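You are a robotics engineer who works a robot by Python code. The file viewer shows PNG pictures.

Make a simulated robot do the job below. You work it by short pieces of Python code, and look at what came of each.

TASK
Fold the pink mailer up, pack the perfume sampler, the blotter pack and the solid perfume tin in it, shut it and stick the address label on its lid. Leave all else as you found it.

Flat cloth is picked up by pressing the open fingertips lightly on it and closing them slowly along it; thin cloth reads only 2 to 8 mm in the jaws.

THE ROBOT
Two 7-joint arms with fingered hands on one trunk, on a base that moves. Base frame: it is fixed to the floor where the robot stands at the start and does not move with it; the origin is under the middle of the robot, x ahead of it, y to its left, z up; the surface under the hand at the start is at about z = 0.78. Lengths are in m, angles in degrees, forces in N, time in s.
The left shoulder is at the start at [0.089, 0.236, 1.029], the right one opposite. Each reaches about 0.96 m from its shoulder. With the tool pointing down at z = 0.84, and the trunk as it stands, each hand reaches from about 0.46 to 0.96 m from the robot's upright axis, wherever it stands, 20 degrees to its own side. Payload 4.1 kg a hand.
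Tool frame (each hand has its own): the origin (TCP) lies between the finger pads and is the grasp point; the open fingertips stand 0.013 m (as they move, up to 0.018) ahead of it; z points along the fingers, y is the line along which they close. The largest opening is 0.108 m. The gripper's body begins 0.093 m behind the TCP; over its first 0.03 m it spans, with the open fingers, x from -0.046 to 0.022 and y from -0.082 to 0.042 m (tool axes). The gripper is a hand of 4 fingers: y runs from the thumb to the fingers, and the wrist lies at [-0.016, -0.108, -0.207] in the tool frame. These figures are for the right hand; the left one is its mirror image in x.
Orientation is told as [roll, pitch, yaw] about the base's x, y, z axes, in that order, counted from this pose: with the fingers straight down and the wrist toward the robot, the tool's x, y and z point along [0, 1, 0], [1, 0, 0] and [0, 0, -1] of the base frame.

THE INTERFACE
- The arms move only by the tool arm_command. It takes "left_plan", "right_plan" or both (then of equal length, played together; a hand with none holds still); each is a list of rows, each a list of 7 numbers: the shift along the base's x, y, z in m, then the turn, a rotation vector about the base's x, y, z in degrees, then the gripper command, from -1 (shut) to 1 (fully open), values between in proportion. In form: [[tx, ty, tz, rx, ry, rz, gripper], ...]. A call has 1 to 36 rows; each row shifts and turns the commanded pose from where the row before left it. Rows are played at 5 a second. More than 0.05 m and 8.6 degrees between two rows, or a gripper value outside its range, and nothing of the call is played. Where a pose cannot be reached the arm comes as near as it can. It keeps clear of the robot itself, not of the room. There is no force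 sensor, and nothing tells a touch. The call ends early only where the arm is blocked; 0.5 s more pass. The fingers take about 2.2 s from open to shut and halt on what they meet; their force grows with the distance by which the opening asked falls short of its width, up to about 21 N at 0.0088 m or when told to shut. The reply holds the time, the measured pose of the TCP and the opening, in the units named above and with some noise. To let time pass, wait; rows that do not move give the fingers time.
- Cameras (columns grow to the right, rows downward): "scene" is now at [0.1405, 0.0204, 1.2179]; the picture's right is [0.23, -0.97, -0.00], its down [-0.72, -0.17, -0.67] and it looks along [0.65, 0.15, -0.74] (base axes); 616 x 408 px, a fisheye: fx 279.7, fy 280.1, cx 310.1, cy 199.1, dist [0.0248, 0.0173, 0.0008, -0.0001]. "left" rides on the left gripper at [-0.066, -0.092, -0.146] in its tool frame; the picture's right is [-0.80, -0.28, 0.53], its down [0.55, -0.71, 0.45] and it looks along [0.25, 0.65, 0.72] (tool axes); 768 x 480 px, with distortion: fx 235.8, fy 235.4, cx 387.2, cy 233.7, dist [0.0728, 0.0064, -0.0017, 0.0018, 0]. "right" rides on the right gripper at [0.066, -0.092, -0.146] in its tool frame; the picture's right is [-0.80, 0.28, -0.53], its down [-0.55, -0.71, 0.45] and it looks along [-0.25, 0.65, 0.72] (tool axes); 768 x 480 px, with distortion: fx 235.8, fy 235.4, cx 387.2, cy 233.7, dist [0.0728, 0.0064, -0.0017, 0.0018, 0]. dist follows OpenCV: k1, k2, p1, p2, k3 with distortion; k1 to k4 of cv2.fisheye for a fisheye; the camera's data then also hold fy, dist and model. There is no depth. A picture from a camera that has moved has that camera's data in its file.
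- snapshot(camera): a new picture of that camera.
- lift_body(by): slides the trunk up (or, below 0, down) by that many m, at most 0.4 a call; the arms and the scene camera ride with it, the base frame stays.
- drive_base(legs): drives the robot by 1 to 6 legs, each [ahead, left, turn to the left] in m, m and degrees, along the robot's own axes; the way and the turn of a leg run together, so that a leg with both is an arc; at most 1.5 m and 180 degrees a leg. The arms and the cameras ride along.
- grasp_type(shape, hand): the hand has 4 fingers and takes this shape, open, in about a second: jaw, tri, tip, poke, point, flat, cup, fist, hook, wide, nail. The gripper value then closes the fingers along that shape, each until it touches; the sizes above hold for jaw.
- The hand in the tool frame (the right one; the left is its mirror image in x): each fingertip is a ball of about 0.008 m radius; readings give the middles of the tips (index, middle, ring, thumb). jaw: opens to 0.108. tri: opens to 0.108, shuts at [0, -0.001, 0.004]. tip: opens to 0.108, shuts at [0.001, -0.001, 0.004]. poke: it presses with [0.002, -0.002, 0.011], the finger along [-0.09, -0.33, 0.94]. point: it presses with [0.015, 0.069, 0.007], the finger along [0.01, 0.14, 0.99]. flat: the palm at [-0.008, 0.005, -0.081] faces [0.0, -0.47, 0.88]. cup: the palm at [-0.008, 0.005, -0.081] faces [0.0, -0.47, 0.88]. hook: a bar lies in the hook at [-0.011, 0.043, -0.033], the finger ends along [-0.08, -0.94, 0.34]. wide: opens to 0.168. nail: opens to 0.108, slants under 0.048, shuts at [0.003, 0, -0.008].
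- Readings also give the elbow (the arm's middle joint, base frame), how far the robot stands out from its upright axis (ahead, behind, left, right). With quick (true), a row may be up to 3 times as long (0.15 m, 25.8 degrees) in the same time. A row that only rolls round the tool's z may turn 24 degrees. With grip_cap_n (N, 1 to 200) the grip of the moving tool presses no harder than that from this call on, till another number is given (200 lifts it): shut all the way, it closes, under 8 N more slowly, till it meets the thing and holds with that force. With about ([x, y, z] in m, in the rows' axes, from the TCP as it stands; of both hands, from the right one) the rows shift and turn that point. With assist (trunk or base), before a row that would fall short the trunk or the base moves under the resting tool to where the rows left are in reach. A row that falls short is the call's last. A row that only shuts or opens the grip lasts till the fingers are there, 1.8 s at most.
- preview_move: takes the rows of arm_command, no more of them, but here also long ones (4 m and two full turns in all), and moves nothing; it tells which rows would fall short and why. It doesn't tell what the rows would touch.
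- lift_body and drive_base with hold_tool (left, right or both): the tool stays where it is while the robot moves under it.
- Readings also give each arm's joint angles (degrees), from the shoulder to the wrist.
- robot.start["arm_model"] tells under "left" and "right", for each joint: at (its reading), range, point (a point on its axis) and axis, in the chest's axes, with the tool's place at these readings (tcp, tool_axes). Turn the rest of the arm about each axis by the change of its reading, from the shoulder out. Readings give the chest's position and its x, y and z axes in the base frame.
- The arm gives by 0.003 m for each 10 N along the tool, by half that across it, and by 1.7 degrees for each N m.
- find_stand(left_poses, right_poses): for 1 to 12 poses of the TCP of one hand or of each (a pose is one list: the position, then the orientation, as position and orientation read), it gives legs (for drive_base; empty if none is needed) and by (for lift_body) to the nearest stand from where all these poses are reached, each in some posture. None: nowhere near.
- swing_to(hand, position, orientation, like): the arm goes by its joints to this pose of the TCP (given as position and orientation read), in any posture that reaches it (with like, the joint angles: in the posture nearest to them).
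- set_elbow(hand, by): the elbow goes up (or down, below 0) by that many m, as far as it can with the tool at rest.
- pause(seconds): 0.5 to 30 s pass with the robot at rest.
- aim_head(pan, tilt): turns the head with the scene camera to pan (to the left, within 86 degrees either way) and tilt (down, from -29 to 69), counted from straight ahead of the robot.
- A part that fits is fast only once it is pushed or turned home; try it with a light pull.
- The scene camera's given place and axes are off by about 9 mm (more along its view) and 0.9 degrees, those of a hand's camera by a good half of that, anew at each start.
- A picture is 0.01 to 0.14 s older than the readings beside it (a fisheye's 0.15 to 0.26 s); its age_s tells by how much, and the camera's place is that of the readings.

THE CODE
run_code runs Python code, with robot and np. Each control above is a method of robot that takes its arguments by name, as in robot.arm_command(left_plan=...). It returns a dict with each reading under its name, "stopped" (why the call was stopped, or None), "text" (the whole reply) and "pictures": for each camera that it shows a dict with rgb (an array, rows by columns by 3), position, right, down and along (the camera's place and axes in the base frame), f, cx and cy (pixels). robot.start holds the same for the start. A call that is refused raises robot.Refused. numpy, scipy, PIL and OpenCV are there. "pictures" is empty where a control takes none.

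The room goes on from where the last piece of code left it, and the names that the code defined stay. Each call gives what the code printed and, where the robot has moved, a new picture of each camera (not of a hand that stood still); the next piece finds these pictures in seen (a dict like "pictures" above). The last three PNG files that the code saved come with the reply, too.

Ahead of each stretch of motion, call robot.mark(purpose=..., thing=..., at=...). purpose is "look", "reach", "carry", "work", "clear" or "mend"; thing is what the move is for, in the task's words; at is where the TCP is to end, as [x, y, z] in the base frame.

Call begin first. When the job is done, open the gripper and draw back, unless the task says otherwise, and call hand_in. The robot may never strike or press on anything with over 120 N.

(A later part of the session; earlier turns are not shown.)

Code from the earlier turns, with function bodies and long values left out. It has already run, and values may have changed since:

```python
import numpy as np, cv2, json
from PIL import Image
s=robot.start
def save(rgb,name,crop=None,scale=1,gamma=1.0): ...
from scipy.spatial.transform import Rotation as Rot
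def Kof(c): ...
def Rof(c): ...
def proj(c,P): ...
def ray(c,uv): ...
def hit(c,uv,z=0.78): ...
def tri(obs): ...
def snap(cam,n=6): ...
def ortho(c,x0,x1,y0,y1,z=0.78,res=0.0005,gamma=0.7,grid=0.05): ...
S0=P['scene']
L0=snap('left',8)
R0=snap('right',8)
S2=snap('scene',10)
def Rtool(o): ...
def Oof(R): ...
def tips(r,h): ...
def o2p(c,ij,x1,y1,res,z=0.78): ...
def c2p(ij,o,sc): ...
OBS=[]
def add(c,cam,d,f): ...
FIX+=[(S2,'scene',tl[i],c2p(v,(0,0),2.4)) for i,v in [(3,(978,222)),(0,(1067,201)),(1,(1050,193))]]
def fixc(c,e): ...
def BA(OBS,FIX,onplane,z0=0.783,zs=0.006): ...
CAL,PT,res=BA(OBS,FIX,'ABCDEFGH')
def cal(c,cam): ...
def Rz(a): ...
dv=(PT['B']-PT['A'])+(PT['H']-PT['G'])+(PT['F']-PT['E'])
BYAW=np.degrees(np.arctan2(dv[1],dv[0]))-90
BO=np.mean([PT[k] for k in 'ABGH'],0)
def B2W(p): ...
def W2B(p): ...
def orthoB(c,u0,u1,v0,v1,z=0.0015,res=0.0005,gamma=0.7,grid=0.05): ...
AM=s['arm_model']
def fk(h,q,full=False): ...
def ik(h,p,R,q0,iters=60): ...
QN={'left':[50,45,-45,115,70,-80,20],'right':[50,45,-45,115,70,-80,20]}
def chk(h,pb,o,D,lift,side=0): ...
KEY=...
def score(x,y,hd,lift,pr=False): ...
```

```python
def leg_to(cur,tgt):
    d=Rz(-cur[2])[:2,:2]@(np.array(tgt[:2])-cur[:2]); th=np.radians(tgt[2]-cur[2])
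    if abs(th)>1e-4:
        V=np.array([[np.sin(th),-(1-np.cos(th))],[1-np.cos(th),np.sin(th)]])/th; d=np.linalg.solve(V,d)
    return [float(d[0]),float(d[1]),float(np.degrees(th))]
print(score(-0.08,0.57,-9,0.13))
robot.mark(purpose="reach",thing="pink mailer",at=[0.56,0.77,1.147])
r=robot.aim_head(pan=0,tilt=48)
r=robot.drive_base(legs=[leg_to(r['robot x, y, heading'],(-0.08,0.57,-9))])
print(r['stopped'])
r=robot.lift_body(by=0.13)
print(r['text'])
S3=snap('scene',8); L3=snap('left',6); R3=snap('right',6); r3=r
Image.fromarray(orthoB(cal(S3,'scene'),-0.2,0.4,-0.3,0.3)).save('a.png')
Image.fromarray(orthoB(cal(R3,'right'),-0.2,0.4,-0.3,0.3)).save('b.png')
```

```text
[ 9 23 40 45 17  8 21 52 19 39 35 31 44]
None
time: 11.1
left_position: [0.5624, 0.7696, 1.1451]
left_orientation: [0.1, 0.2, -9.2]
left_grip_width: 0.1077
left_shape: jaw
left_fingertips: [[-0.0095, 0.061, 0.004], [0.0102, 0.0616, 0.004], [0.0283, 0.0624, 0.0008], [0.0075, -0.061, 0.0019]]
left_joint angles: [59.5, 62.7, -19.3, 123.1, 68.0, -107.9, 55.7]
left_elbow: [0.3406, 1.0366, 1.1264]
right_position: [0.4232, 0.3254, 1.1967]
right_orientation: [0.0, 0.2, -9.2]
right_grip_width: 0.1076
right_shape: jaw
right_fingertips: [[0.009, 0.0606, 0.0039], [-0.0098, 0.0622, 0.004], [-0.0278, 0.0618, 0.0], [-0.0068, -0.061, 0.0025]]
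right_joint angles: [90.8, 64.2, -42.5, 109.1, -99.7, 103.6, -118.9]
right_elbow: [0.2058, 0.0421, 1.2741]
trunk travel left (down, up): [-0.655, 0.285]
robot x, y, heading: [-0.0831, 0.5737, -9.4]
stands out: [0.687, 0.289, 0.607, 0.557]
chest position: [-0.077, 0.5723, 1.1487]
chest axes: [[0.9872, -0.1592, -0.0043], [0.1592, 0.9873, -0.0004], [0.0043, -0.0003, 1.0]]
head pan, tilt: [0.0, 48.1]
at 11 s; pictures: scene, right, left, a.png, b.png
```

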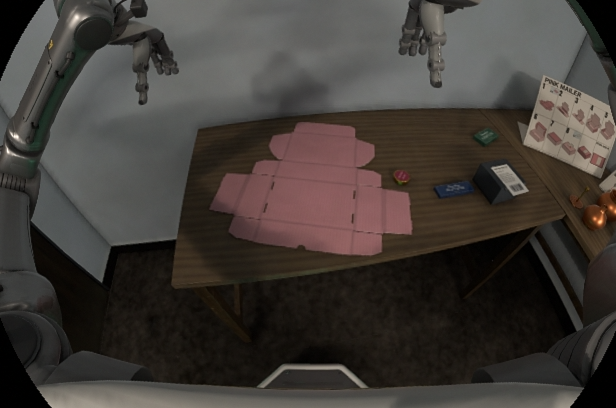

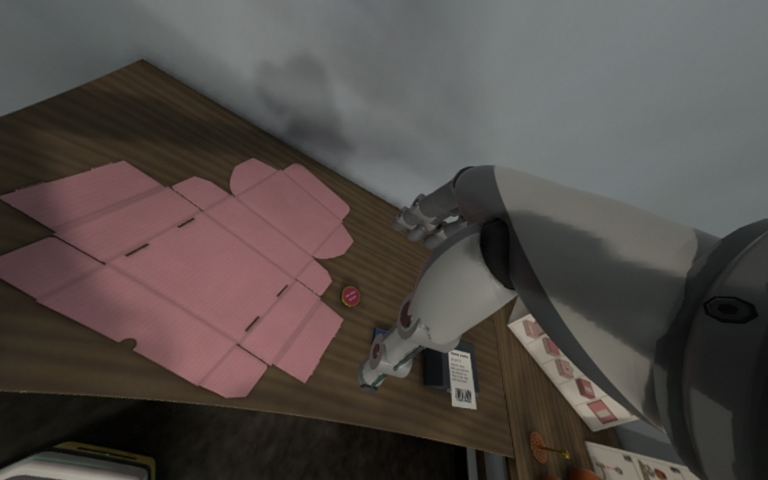

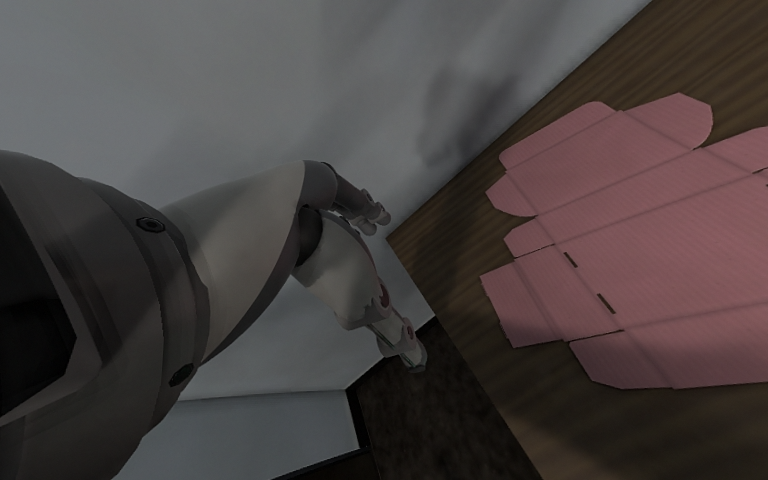

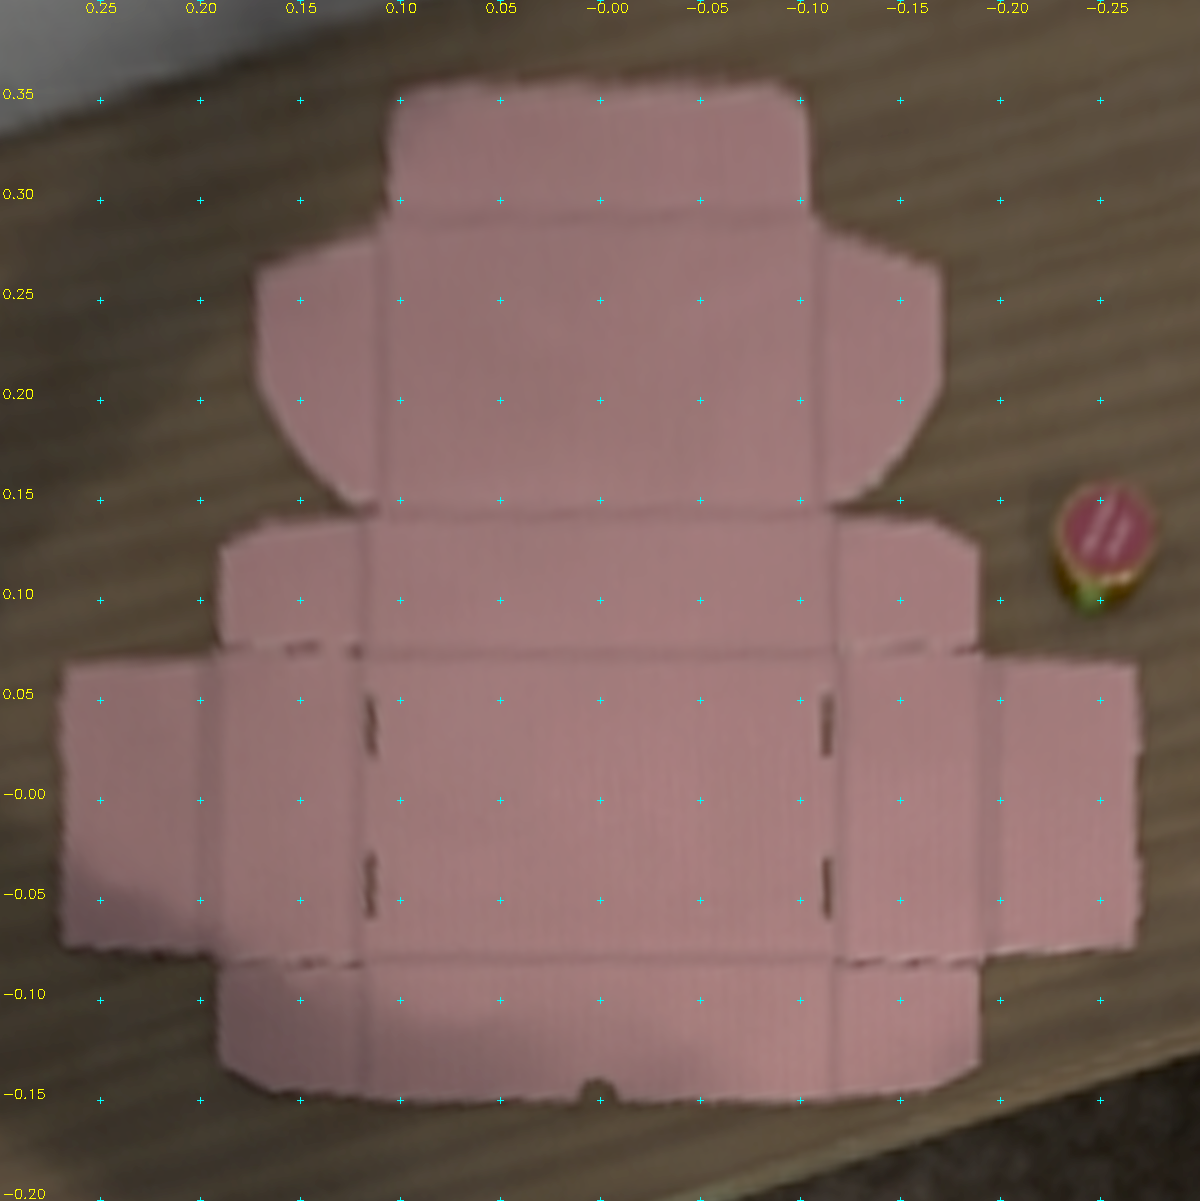

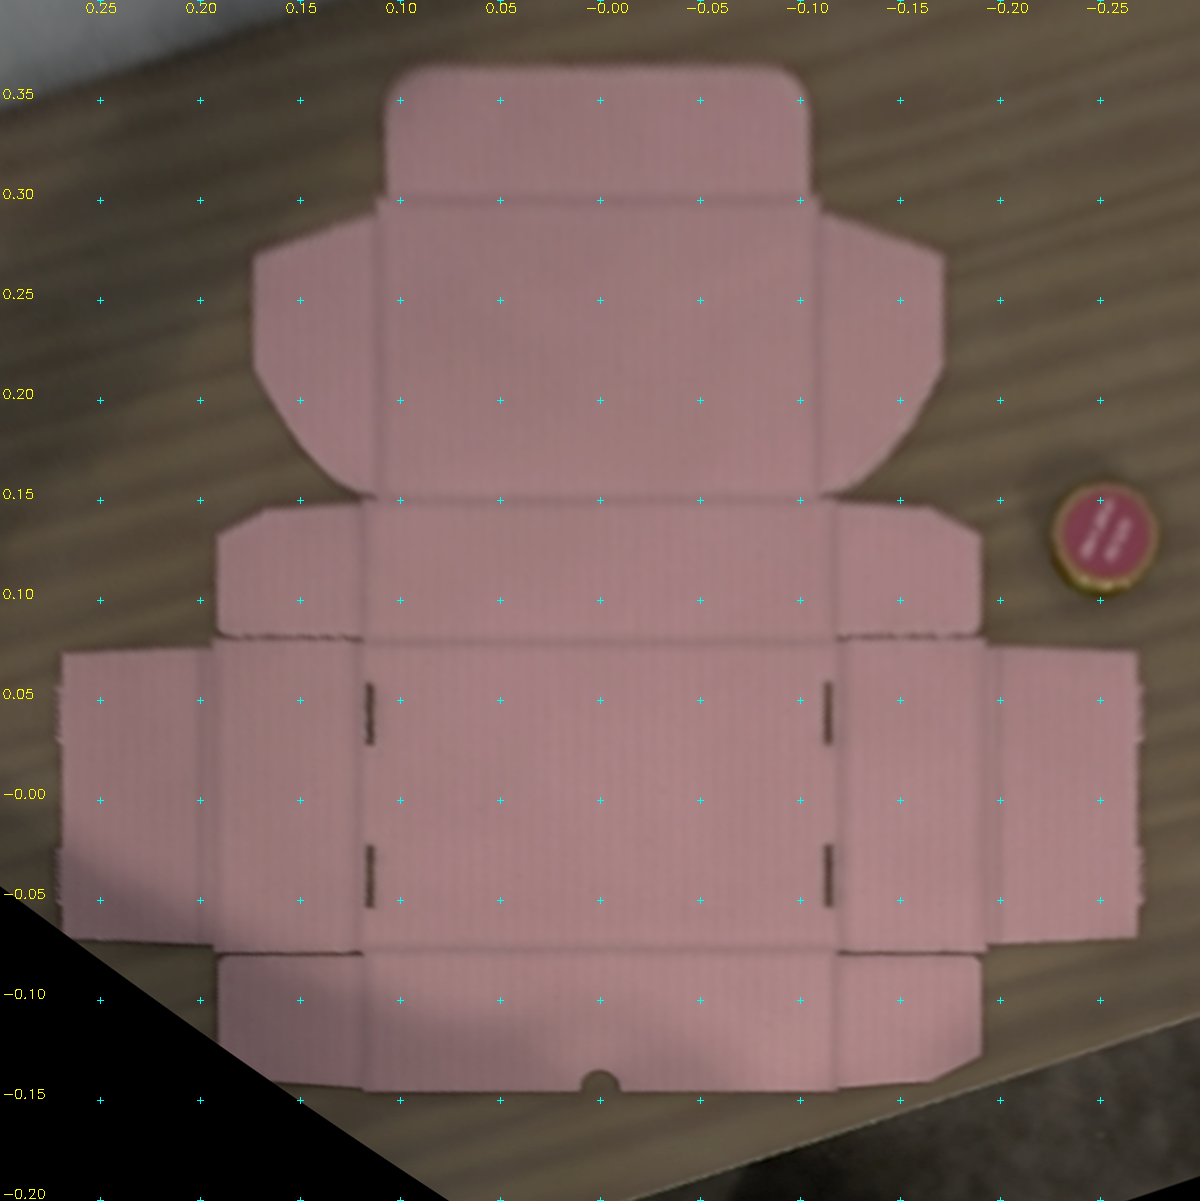

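```python
def RB(o): return Rz(BYAW)@Rtool(o)
robot.mark(purpose="reach",thing="pink mailer",at=B2W((0.02,-0.05,0.012)).tolist())
r=robot.grasp_type(shape='nail',hand='right'); print(r['right_fingertips'],r['right_grip_width'])
r=robot.grasp_type(shape='nail',hand='left'); print(r['left_fingertips'],r['left_grip_width'])
try:
    r=robot.swing_to(hand='right',position=B2W((0.01,-0.10,0.19)).tolist(),orientation=Oof(RB((0,0,80))).tolist(),like=[60,50,-55,115,75,-65,5])
    print(r['text'])
except robot.Refused as e: print('refused',e)
```

```text
[[0.0016, 0.0562, 0.005], [-0.0108, -0.0036, -0.045], [-0.027, -0.0077, -0.0563], [-0.0068, -0.061, 0.0025]] 0.1037
[[-0.0009, 0.0619, 0.0031], [0.0102, -0.0034, -0.045], [0.0267, -0.0072, -0.056], [0.0075, -0.061, 0.0019]] 0.1005
time: 17.9
left_position: [0.5625, 0.7714, 1.1454]
left_orientation: [0.1, 0.1, -9.2]
left_grip_width: 0.1004
left_shape: nail
left_fingertips: [[-0.0009, 0.0619, 0.0031], [0.0098, -0.005, -0.0502], [0.027, -0.0081, -0.0599], [0.0075, -0.061, 0.0019]]
left_joint angles: [59.7, 62.8, -19.3, 123.0, 68.2, -108.0, 55.8]
left_elbow: [0.3375, 1.038, 1.1272]
right_position: [0.499, 0.3818, 0.9692]
right_orientation: [-0.1, -0.1, 62.3]
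right_grip_width: 0.1036
right_shape: nail
right_fingertips: [[-0.0005, 0.0573, 0.0049], [-0.0099, -0.0039, -0.0512], [-0.0277, -0.008, -0.0601], [-0.0068, -0.061, 0.0025]]
right_joint angles: [63.4, 54.6, -49.2, 116.3, 86.2, -66.5, -0.5]
right_elbow: [0.2216, 0.0409, 1.1021]
trunk travel left (down, up): [-0.655, 0.285]
robot x, y, heading: [-0.0831, 0.5737, -9.4]
stands out: [0.675, 0.289, 0.607, 0.552]
chest position: [-0.0777, 0.5721, 1.1471]
chest axes: [[0.9872, -0.1592, -0.0043], [0.1592, 0.9873, -0.0004], [0.0043, -0.0003, 1.0]]
head pan, tilt: [0.0, 48.1]
at 18 s; pictures: scene, right, left
```

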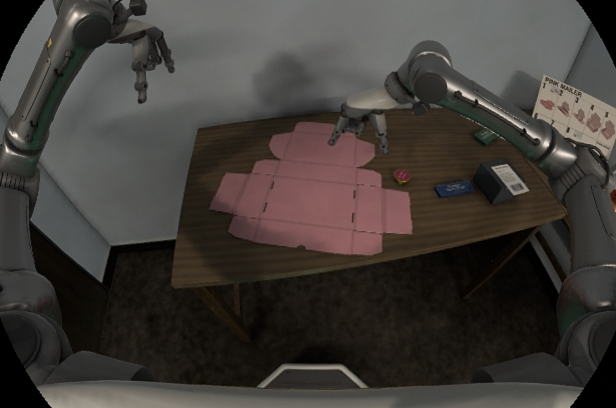

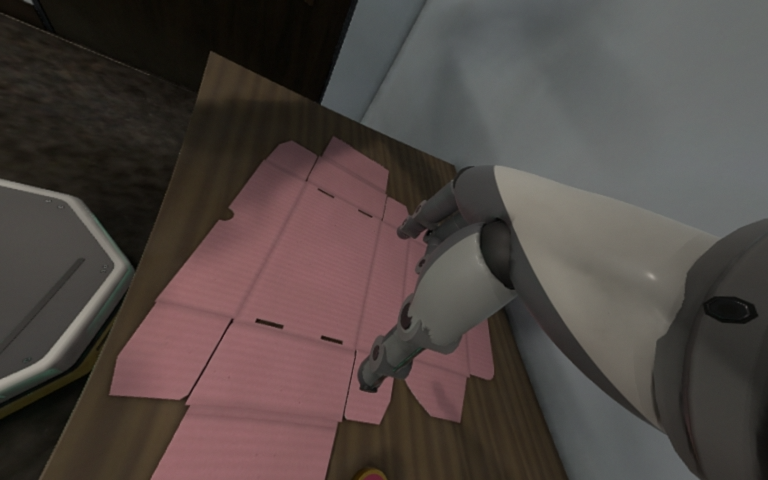

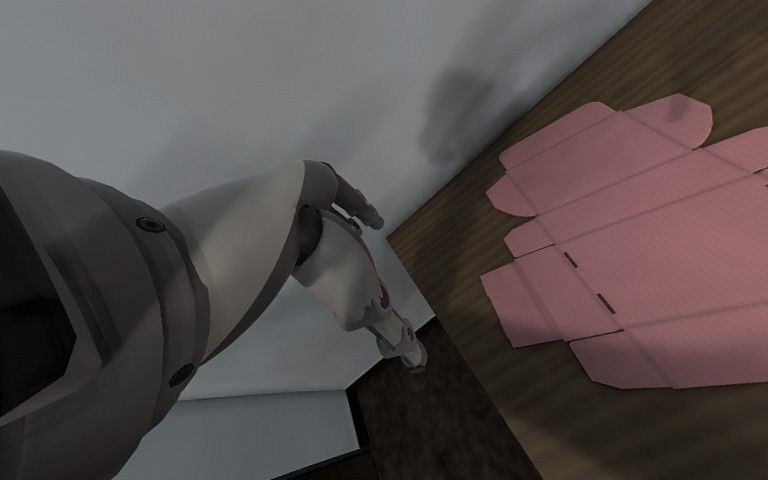

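```python
r4=r; R4=snap('right',6); S4=snap('scene',6)
ref=orthoB(cal(R3,'right'),-0.2,0.4,-0.3,0.3,grid=0,gamma=1)
KP=dict(A=(828,713),B=(370,714),G=(828,876),H=(370,876),C=(1137,652),C2=(1137,936),D=(944,256),D2=(254,256),E=(838,637),F=(362,637),E2=(838,953),F2=(362,953),N=(600,1075),K=(62,653),K2=(62,938),e1=(981,535),e2=(217,535),e3=(981,1055),n1=(822,497),n2=(377,497))
def feat(im):
    im=im.astype(np.float32); return cv2.GaussianBlur(np.log(im[...,0]+10)*0.5+ (im[...,0]-im[...,1]+ (im[...,2]-im[...,1]))/(im.sum(2)+30)*4,(0,0),2)
fr=feat(ref)
def matchview(c,cam,keys=None):
    cc=cal(c,cam); im=orthoB(cc,-0.2,0.4,-0.3,0.3,grid=0,gamma=1); f=feat(im); out=[]
    for k,(j,i) in KP.items():
        if keys and k not in keys: continue
        w=24;m=20
        if j-w-m<0 or j+w+m>=1200: continue
        sub=im[i-w-m:i+w+m+1,j-w-m:j+w+m+1]
        if (sub.sum(2)==0).any(): continue
        res=cv2.matchTemplate(f[i-w-m:i+w+m+1,j-w-m:j+w+m+1],fr[i-w:i+w+1,j-w:j+w+1],cv2.TM_CCOEFF_NORMED)
        _,mx,_,(a,b)=cv2.minMaxLoc(res)
        if mx<0.9 or a in(0,2*m) or b in (0,2*m): continue
        p=B2W((0.4-(i+b-m)*.0005,0.3-(j+a-m)*.0005,0.0015))
        out.append((c,cam,k,proj(cc,p)[0]))
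    return out
OB2=[o for o in OBS if o[2] not in 'ABCDEFGH']
for c,cam,nm in [(S0,'scene','S0'),(S2,'scene','S2'),(S3,'scene','S3'),(L0,'left','L0'),(L3,'left','L3'),(R3,'right','R3'),(R4,'right','R4'),(R0,'right','R0')]:
    o=matchview(c,cam); print(nm,[k[2] for k in o]); OB2+=o
CAL,PT,res=BA(OB2,FIX,list(KP.keys()))
for k,v in PT.items(): print(k,W2B(v))
```

```text
S0 ['G', 'C', 'C2', 'D', 'D2', 'E2', 'N', 'K', 'K2', 'e1', 'e2', 'e3', 'n1', 'n2']
S2 ['A', 'G', 'C', 'C2', 'D', 'D2', 'F', 'E2', 'N', 'K', 'K2', 'e1', 'e2', 'e3', 'n1', 'n2']
S3 ['A', 'B', 'G', 'H', 'C', 'C2', 'D', 'D2', 'E', 'N', 'K', 'K2', 'e1', 'e2', 'e3', 'n1', 'n2']
L0 ['B', 'C', 'D', 'F', 'K', 'e1', 'e2', 'n1', 'n2']
L3 ['B', 'H', 'D', 'D2', 'F', 'F2', 'K', 'K2', 'e2', 'n1', 'n2']
R3 ['A', 'B', 'G', 'H', 'C', 'C2', 'D', 'D2', 'E', 'F', 'E2', 'F2', 'N', 'K', 'e1', 'e2', 'e3', 'n1', 'n2']
R4 ['A', 'B', 'G', 'H', 'D', 'E', 'F', 'E2', 'F2', 'N', 'K', 'K2', 'e1', 'e2', 'e3']
R0 ['D']
rms 0.56488027950417 z 0.7827631575706004
scene [ -1.7   6.1 -11.2] [-1.46 -0.39  0.1 ]
left [ -2.4   6.8 -11.9] [ 0.09 -0.33  0.23]
right [-2.4 -1.  -1.6] [-0.52 -0.03  0.23]
A [ 0.0384 -0.1127  0.0029]
B [0.0393 0.1153 0.0028]
C [ 0.0686 -0.2665  0.0028]
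C2 [-0.0733 -0.2661  0.0028]
D [ 0.2647 -0.1705  0.0035]
D2 [0.2671 0.1721 0.0032]
E [ 0.0763 -0.1172  0.0029]
E2 [-0.0806 -0.1162  0.0028]
F [0.0779 0.1195 0.0024]
F2 [-0.0797  0.1207  0.0025]
G [-0.0415 -0.1123  0.0028]
H [-0.0419  0.1159  0.0029]
K [0.07   0.269  0.0032]
K2 [-0.0721  0.2693  0.0026]
N [-0.1414  0.0023  0.0021]
b1 [ 0.0979 -0.3456  0.0105]
b2 [ 0.1409 -0.4704  0.0136]
b3 [ 0.104  -0.4831  0.0138]
e1 [ 0.1268 -0.1891  0.0028]
e2 [0.1282 0.1911 0.0033]
e3 [-0.1316 -0.1876  0.002 ]
l1 [ 0.1439 -0.5211  0.0781]
l2 [ 0.1723 -0.5917  0.0782]
l3 [ 0.0678 -0.6351  0.0761]
l4 [ 0.0386 -0.5649  0.0748]
n1 [ 0.1467 -0.112   0.0023]
n2 [0.1477 0.1119 0.0027]
t [ 0.1208 -0.2493  0.019 ]
at 21 s; pictures: none, as the robot has not moved
```

```python
BO=B2W((-0.0015,0.0015,0)); BYAW+=-0.1
from scipy.spatial.transform import Slerp
def gv(w): return float(np.clip(-1+2*w/0.108,-1,1))
CMD={h:[np.array(r4[h+'_position']),Rtool(r4[h+'_orientation']),1.0] for h in ['left','right']}
LAST=r4
def seg(a,b,step=0.04,rot=7.0,n=None,gstep=0.25):
    ang=np.degrees(Rot.from_matrix(b[1]@a[1].T).magnitude())
    if n is None: n=int(max(1,np.ceil(np.linalg.norm(b[0]-a[0])/step),np.ceil(ang/rot),np.ceil(abs(b[2]-a[2])/gstep)))
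    sl=Slerp([0,1],Rot.from_matrix([a[1],b[1]]))
    return [[a[0]+(b[0]-a[0])*t,sl(t).as_matrix(),a[2]+(b[2]-a[2])*t] for t in np.arange(1,n+1)/n]
def WP(pb,o,w): return [B2W(pb),RB(o),gv(w)]
def path(h,wps,step=0.04,rot=7.0,start=None):
    a=start or CMD[h]; out=[]
    for w in wps:
        k={'step':step,'rot':rot}
        if len(w)>3: k.update(w[3])
        out+=seg(a,w[:3],**k); a=w[:3]
    return out
def rows(h,ps):
    a=CMD[h]; out=[]
    for b in ps:
        out.append([*map(float,b[0]-a[0]),*map(float,Rot.from_matrix(b[1]@a[1].T).as_rotvec(degrees=True)),float(np.clip(b[2],-1,1))]); a=b
    return out
def status(r):
    for h in ['left','right']:
        p=np.array(r[h+'_position']); R=Rtool(r[h+'_orientation']); T=W2B(tips(r,h))
        print(h,'B',W2B(p),'o',Oof(Rz(-BYAW)@R).round(1),'err mm',((p-CMD[h][0])@Rz(BYAW)*1000).round(1),'deg %.1f'%np.degrees(Rot.from_matrix(R@CMD[h][1].T).magnitude()),'w',r[h+'_grip_width'],'\n    idx',T[0],'th',T[3],'tool',r[h+'_fingertips'][0],r[h+'_fingertips'][3],'q',np.round(r[h+'_joint angles']).astype(int))
    if r['stopped']: print('STOPPED',r['stopped'])
def go(left=None,right=None,preview=False,quiet=False,**kw):
    global LAST
    P={h:list(p) for h,p in [('left',left),('right',right)] if p}
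    n=max(len(p) for p in P.values())
    for p in P.values(): p+=[p[-1]]*(n-len(p))
    if preview:
        r=robot.preview_move(**{h+'_plan':rows(h,p[:36]) for h,p in P.items()}); print(n,'rows;',r['text']); return r
    for i in range(0,n,36):
        r=robot.arm_command(**{h+'_plan':rows(h,p[i:i+36]) for h,p in P.items()},**kw)
        for h,p in P.items(): CMD[h]=list(p[i:i+36][-1])
        LAST=r
        if r['stopped']: print(r['text'][:700]); break
    if not quiet: status(r)
    return r
pl=path('left',[WP((-0.135,0.075,0.10),(0,-12,-5),0.036),WP((-0.145,0.07,0.04),(0,-15,0),0.036)])
pr=path('right',[WP((0.02,-0.055,0.035),(0,0,80),0.07)],step=0.025)
go(pl,pr,preview=True)
```

```text
11 rows; left hand would fall short: row 6, 7 (row 6: joint 4, 6 at its end (1 is at the shoulder); short by 0.027 m and 1.0 degrees; another posture of the arm reaches the last pose; with assist the robot looks for a place from which the rows are in reach)
left fingertips at the last pose, as now bent (base frame): [[0.456, 0.573, 0.835], [0.387, 0.607, 0.87], [0.386, 0.625, 0.878], [0.346, 0.616, 0.804]]
right fingertips at the last pose, as now bent (base frame): [[0.547, 0.473, 0.811], [0.527, 0.415, 0.867], [0.541, 0.403, 0.876], [0.498, 0.365, 0.814]]
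at 24 s; pictures: scene
```

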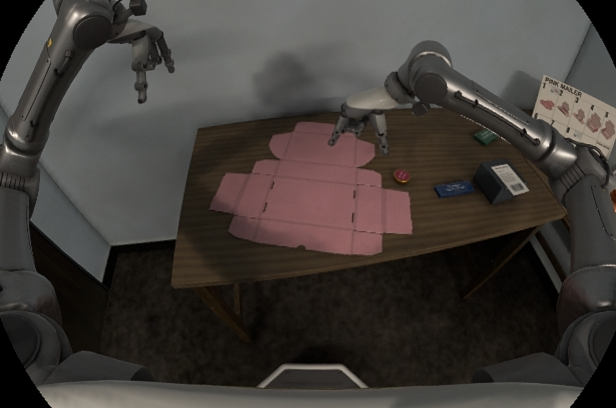

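```python
pl=path('left',[WP((-0.06,0.15,0.16),(0,-10,-10),0.05),WP((-0.125,0.085,0.06),(0,-15,-3),0.036),WP((-0.145,0.07,0.04),(0,-15,0),0.036)])
r=go(pl,pr,preview=True)
if 'would fall short' not in r['text']:
    robot.mark(purpose="reach",thing="front wall of the pink mailer",at=pl[-1][0].tolist())
    r5=go(pl,pr)
    L5=snap('left',5);R5=snap('right',5);S5=snap('scene',5)
    save(L5['rgb'],'a.png',(300,160,540,400),5,0.7)
    save(R5['rgb'],'b.png',(100,60,480,400),3,0.7)
```

```text
12 rows; every row is in reach
left fingertips at the last pose, as now bent (base frame): [[0.457, 0.573, 0.835], [0.387, 0.607, 0.871], [0.386, 0.625, 0.878], [0.346, 0.616, 0.805]]
right fingertips at the last pose, as now bent (base frame): [[0.547, 0.473, 0.811], [0.527, 0.415, 0.867], [0.541, 0.403, 0.876], [0.498, 0.365, 0.814]]
left B [-0.1475  0.0691  0.0422] o [ -0.1 -15.3   0.1] err mm [-2.5 -0.9  2.2] deg 0.3 w 0.0365 
    idx [-0.1237  0.0682  0.0565] th [-0.175   0.0705  0.0444] tool [-0.001, 0.0267, -0.0075] [0.0014, -0.026, -0.0094] q [ 24  37 -64 140 -12 -93  68]
right B [ 0.0197 -0.0567  0.0357] o [ 0.   0.  79.9] err mm [-0.3 -1.7  0.7] deg 0.1 w 0.0707 
    idx [ 0.0268 -0.0157  0.0315] th [ 0.0175 -0.1004  0.0338] tool [0.0001, 0.0416, 0.0042] [-0.0055, -0.0434, 0.0019] q [ 54  43 -58 107  70 -58  -4]
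at 29 s; pictures: scene, right, left, a.png, b.png
```

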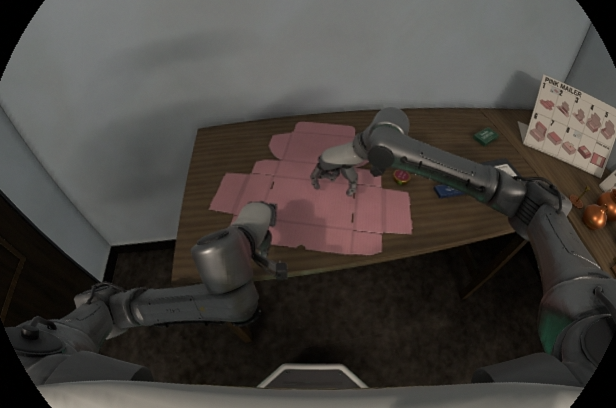

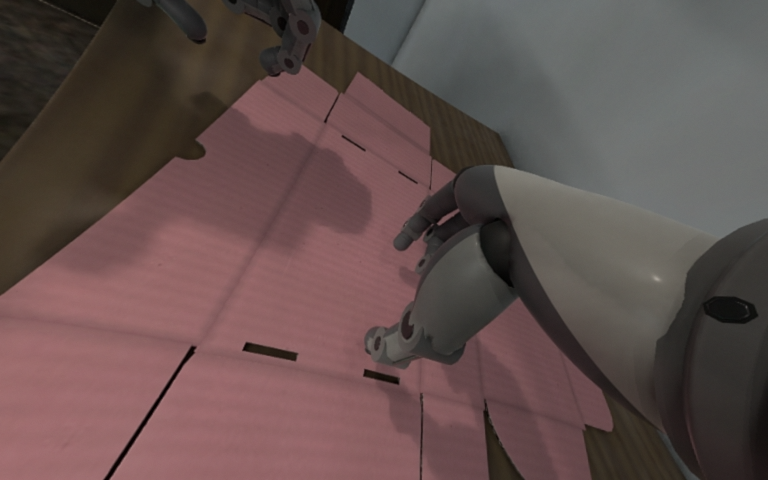

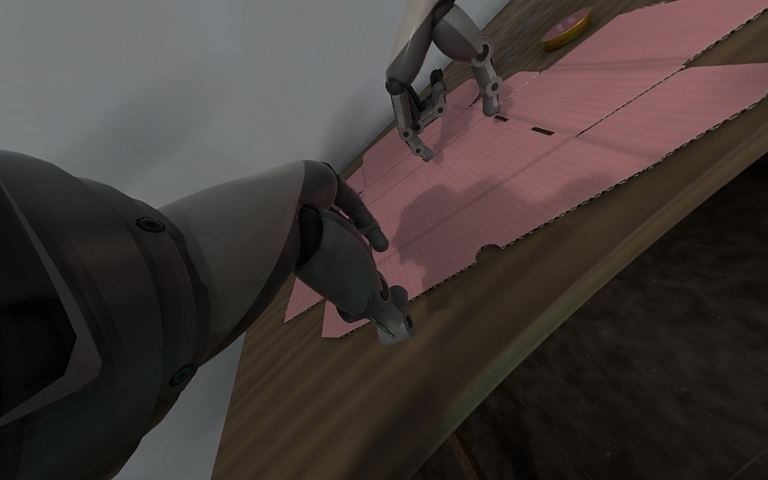

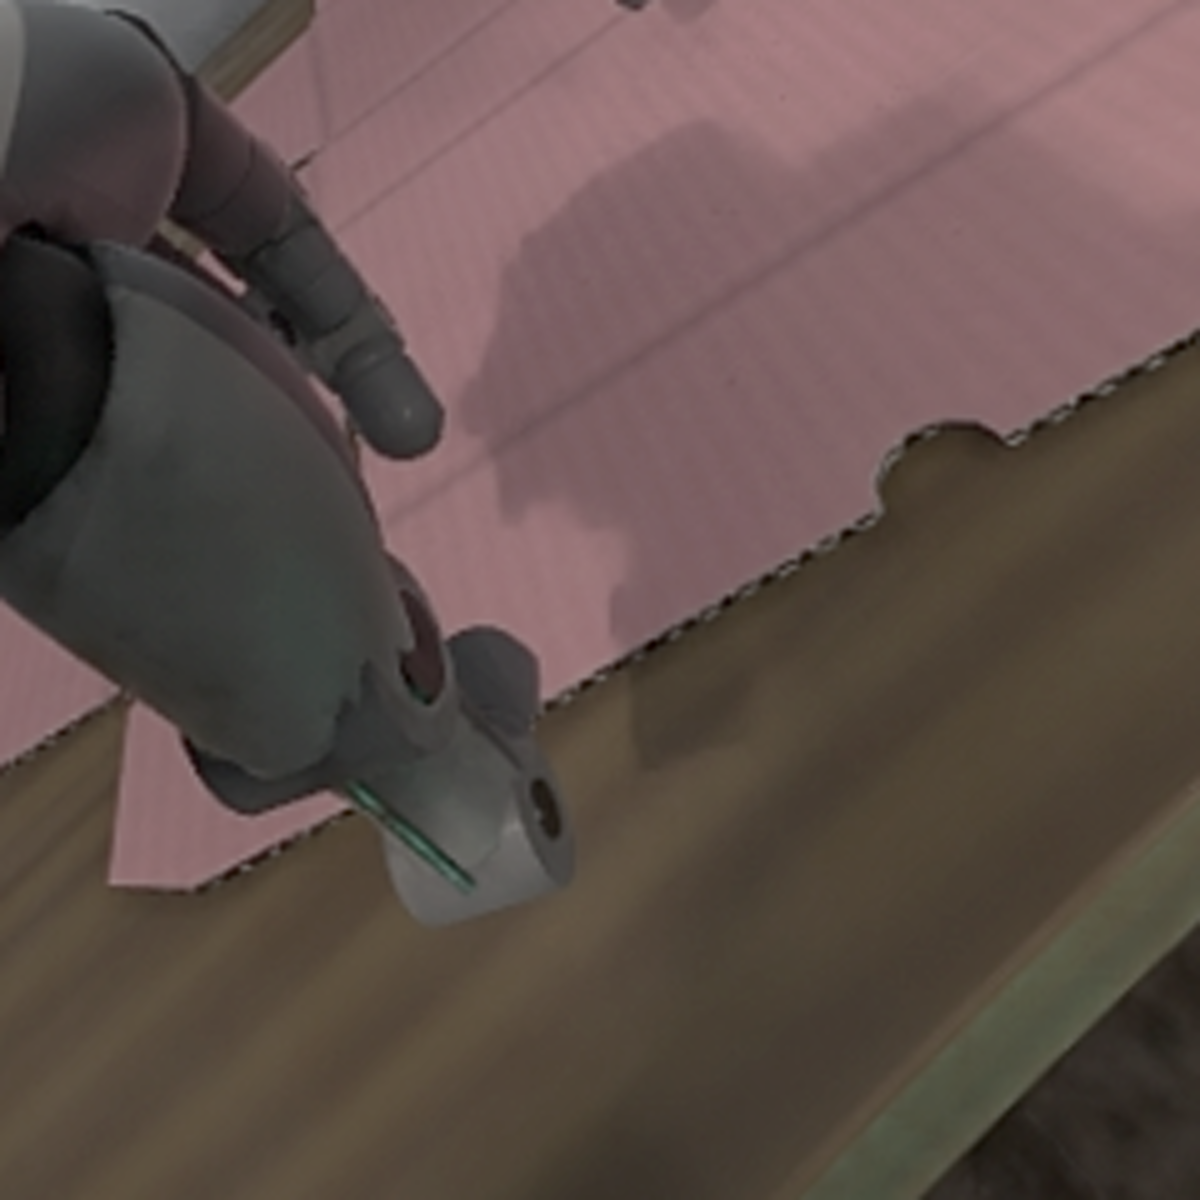

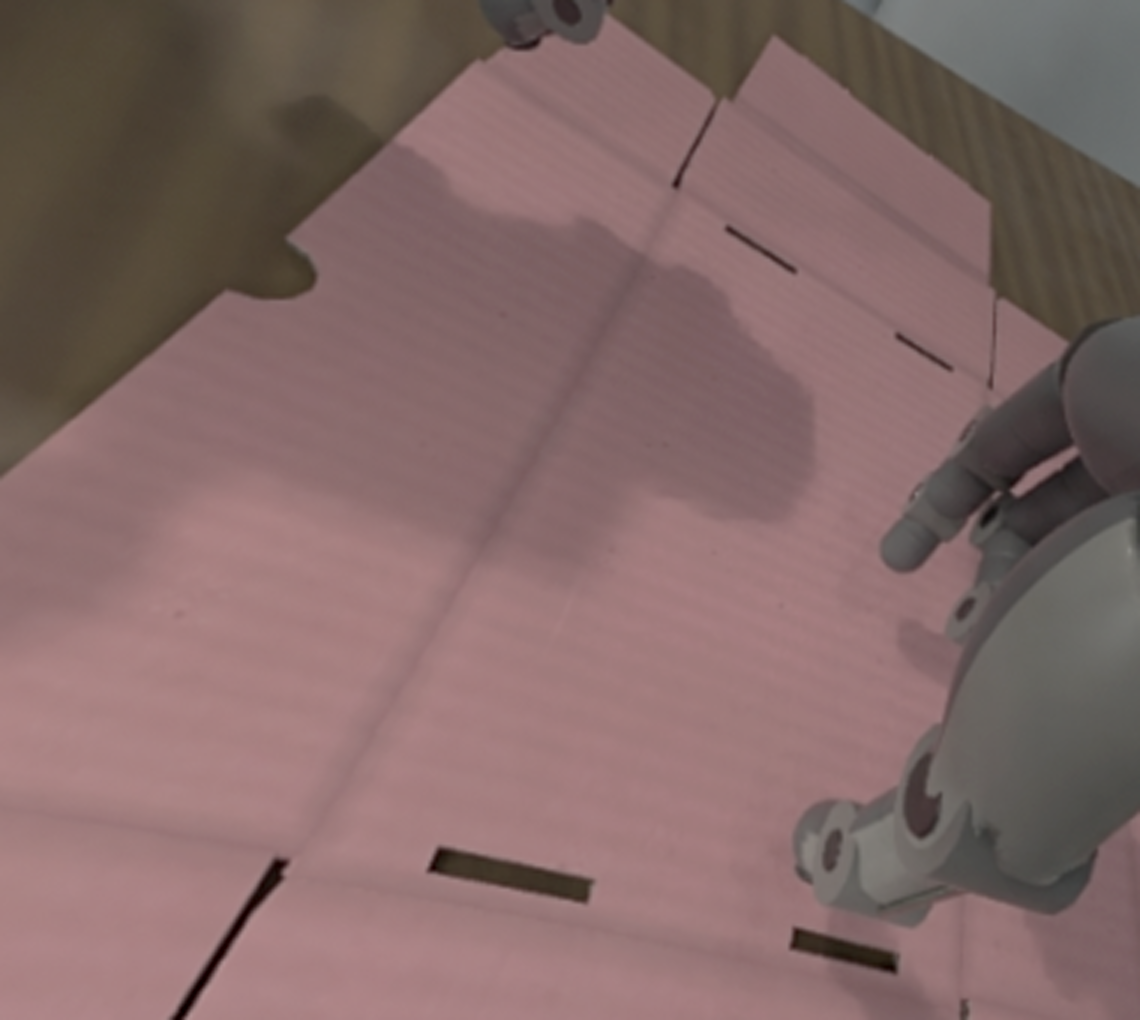

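```python
def planeview(c,cam,origin,ex,ey,xr,yr,res=0.0002,gamma=0.6,grid=0.01,marks=[]):
    """origin, ex (right), ey (up) in the box frame"""
    cc=cal(c,cam); xs=np.arange(xr[0],xr[1],res); ys=np.arange(yr[1],yr[0],-res)
    X,Y=np.meshgrid(xs,ys); Pb=np.array(origin)+X.reshape(-1,1)*np.array(ex)+Y.reshape(-1,1)*np.array(ey)
    uv=proj(cc,B2W(Pb)).astype(np.float32)
    im=cv2.remap(c['rgb'],uv[:,0].reshape(X.shape),uv[:,1].reshape(X.shape),cv2.INTER_CUBIC)
    im=(255*(im/255.)**gamma).astype(np.uint8).copy()
    for x in np.arange(np.ceil(xr[0]/grid)*grid,xr[1],grid):
        j=int(round((x-xr[0])/res)); cv2.putText(im,'%d'%round(x*1000),(j-12,12),0,0.4,(255,255,0),1)
        for y in np.arange(np.ceil(yr[0]/grid)*grid,yr[1],grid):
            i=int(round((yr[1]-y)/res)); cv2.drawMarker(im,(j,i),(0,255,255),0,5,1)
    for y in np.arange(np.ceil(yr[0]/grid)*grid,yr[1],grid):
        cv2.putText(im,'%d'%round(y*1000),(2,int(round((yr[1]-y)/res))+4),0,0.4,(255,255,0),1)
    for m in marks:
        d=np.array(m)-origin; cv2.circle(im,(int((d@ex-xr[0])/res),int((yr[1]-d@ey)/res)),int(0.008/res),(0,255,0),1)
    return im
T=W2B(tips(r5,'left'))
Image.fromarray(planeview(R5,'right',(0,0.07,0),(1,0,0),(0,0,1),(-0.24,-0.06),(-0.01,0.13),res=0.00016,marks=[T[0],T[3]])).save('a.png')
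T=W2B(tips(r5,'right'))
Image.fromarray(planeview(L5,'left',(0.022,0,0),(0,-1,0),(0,0,1),(-0.05,0.17),(-0.01,0.19),res=0.0002,marks=[T[0],T[3]])).save('b.png')
Image.fromarray(orthoB(cal(L5,'left'),-0.2,0.1,-0.3,0.3,z=0.0028)).save('c.png')
```

```text
at 29 s; pictures: a.png, b.png, c.png
```

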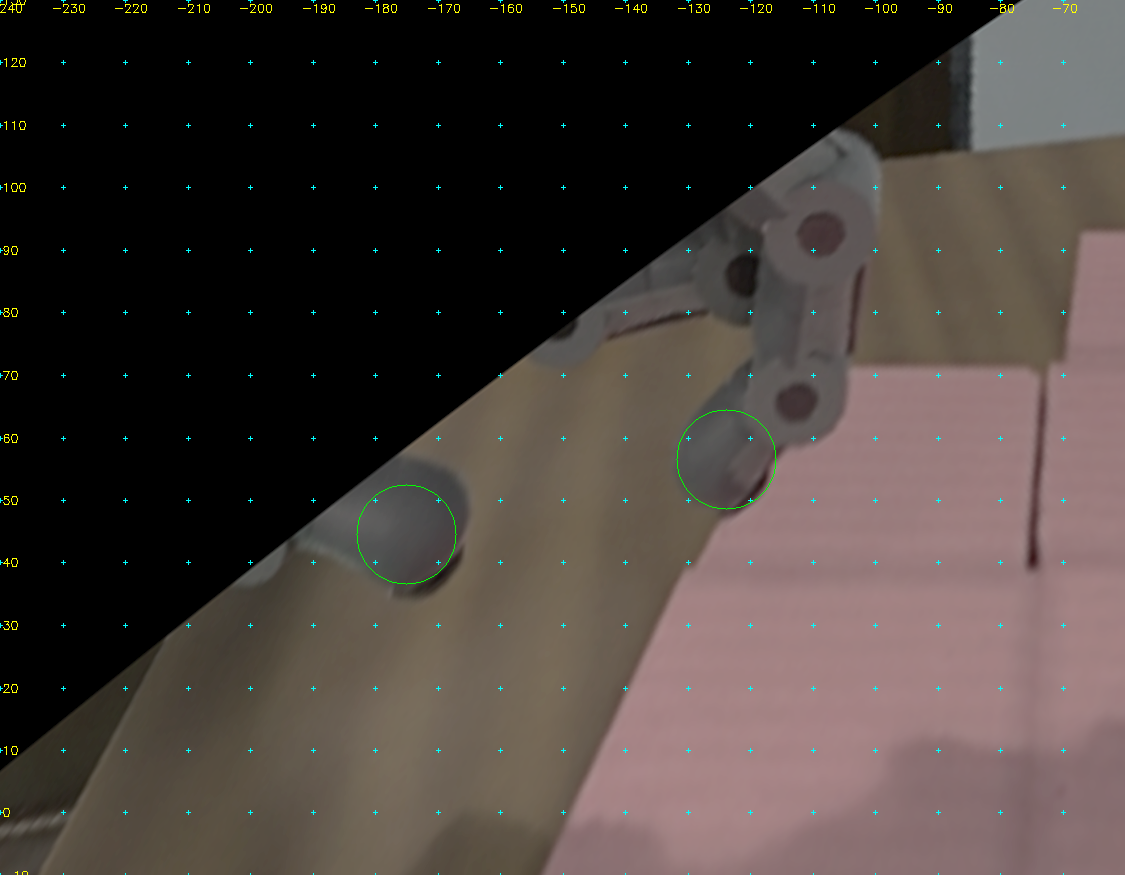

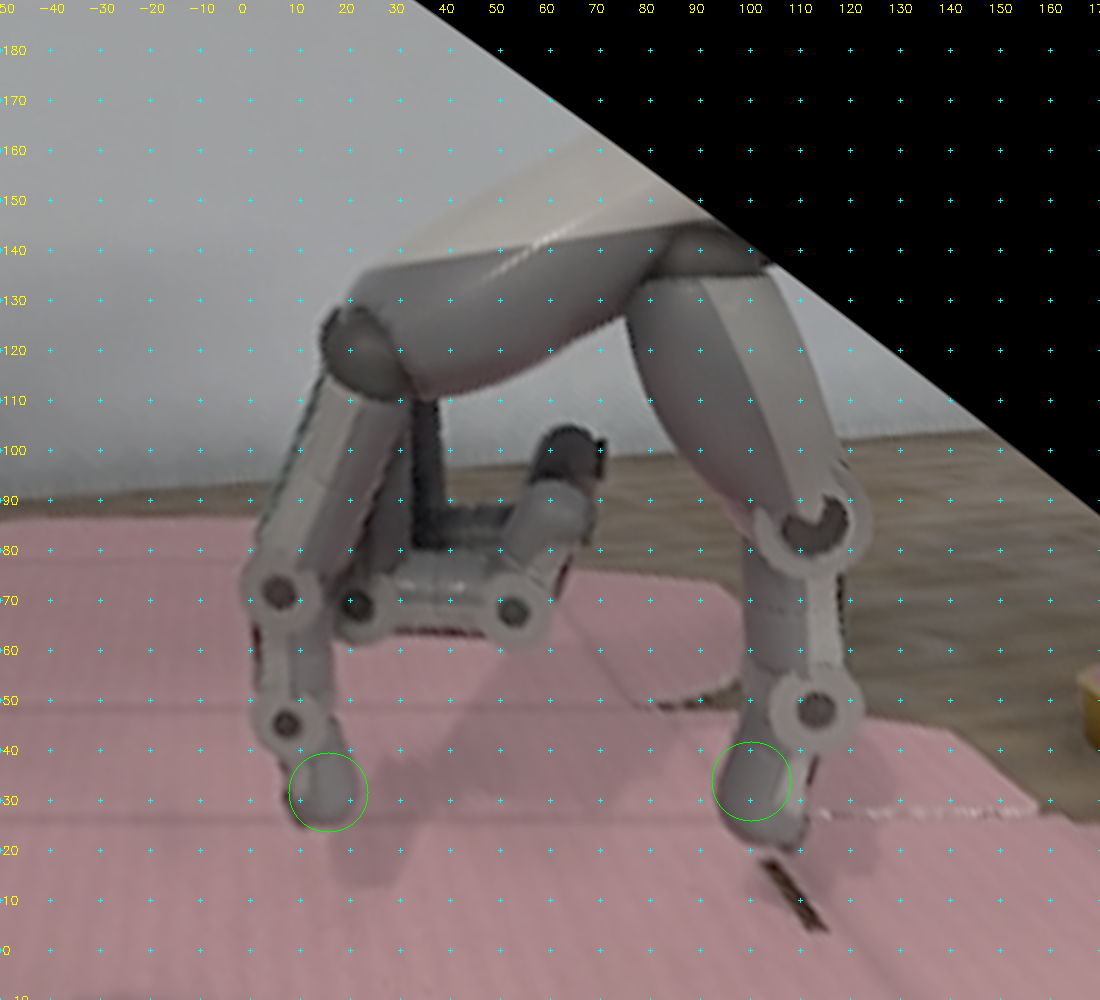

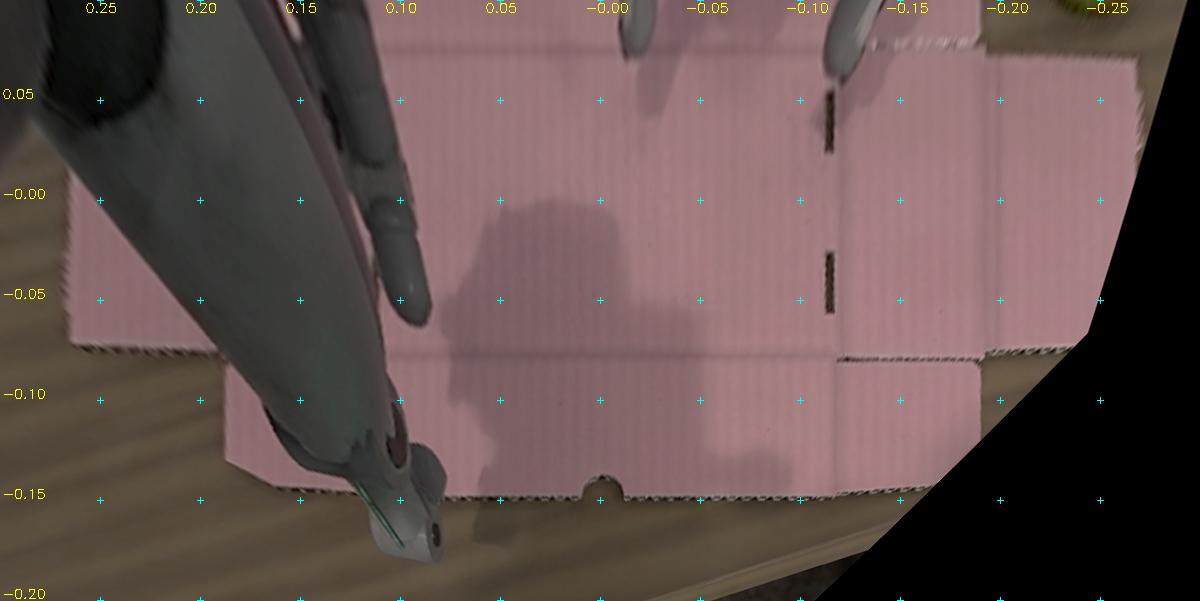

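```python
r=robot.preview_move(left_plan=[[0,0,0,0,0,0,gv(0.036)]],right_plan=[[0,0,0,0,0,0,gv(0.07)]]); print(r['text'])
for h in ['left','right']:
    print(h,'my cmd',CMD[h][0]+np.array(r5[h+'_fingertips'])[[0,3]]@CMD[h][1].T,'\n meas',tips(r5,h)[[0,3]])
for i in range(4):
    q=robot.snapshot(camera='left'); print({k:q[k] for k in q if k in('left_position','right_position','time','left_orientation','chest position')})
print(q.keys())
```

```text
every row is in reach
left fingertips at the last pose, as now bent (base frame): [[0.422, 0.584, 0.837], [0.387, 0.607, 0.871], [0.386, 0.625, 0.877], [0.374, 0.601, 0.824]]
right fingertips at the last pose, as now bent (base frame): [[0.54, 0.46, 0.812], [0.527, 0.415, 0.866], [0.541, 0.403, 0.876], [0.505, 0.382, 0.814]]
left my cmd [[0.4239 0.5842 0.8342]
 [0.3757 0.6021 0.8224]] 
 meas [[0.4213 0.5842 0.8365]
 [0.3731 0.602  0.8244]]
right my cmd [[0.5399 0.46   0.8108]
 [0.5053 0.3821 0.8131]] 
 meas [[0.5391 0.4584 0.8115]
 [0.5044 0.3806 0.8138]]
{}
{}
{}
{}
dict_keys(['stopped', 'text', 'taken', 'pictures'])
at 29 s; pictures: scene
```

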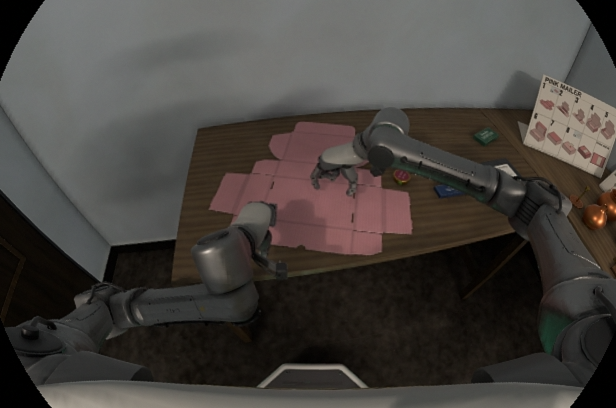

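```python
def sync(h,r=None):
    r=r or LAST; CMD[h][0]=np.array(r[h+'_position']); CMD[h][1]=Rtool(r[h+'_orientation'])
sync('left');sync('right')
def TP(tip,pb,o,w):
    R=RB(o); return [B2W(pb)-R@np.array(tip),R,gv(w)]
THL=np.array([0.0014,-0.026,-0.0094])
pr=path('right',[WP((0.02,-0.055,0.02),(0,1,80),0.07),WP((0.02,-0.055,0.013),(0,1,80),0.07)+[dict(n=3)]],step=0.008)
pl=path('left',[TP(THL,(-0.169,0.07,0.02),(0,-7,0),0.036),TP(THL,(-0.169,0.07,0.0105),(0,-7,0),0.036)+[dict(n=3)]],step=0.012)
robot.mark(purpose="reach",thing="front wall of the pink mailer",at=pl[-1][0].tolist())
r6=go(pl,pr)
L6=snap('left',4);R6=snap('right',4)
T=W2B(tips(r6,'left'))
Image.fromarray(planeview(R6,'right',(0,0.07,0),(1,0,0),(0,0,1),(-0.22,-0.08),(-0.02,0.08),res=0.00014,marks=[T[0],T[3]])).save('a.png')
T=W2B(tips(r6,'right'))
Image.fromarray(planeview(L6,'left',(0.022,0,0),(0,-1,0),(0,0,1),(-0.02,0.14),(-0.02,0.08),res=0.00016,marks=[T[0],T[3]])).save('b.png')
```

```text
left B [-0.1391  0.0686  0.0036] o [-0.  -6.7  0.2] err mm [ 2.9  0.  -0.7] deg 0.4 w 0.0365 
    idx [-0.1135  0.0677  0.0142] th [-0.166   0.0699  0.0099] tool [-0.001, 0.0267, -0.0075] [0.0014, -0.026, -0.0094] q [ 24  36 -62 135  -2 -93  67]
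right B [ 0.0208 -0.0526  0.0154] o [ 0.3  0.7 79.8] err mm [0.8 2.4 2.4] deg 0.5 w 0.0695 
    idx [ 0.0279 -0.0113  0.0121] th [ 0.0185 -0.0963  0.014 ] tool [0.0002, 0.0419, 0.0028] [-0.0055, -0.0434, 0.0019] q [ 53  42 -60 105  70 -57  -5]
at 31 s; pictures: scene, right, left, a.png, b.png
```

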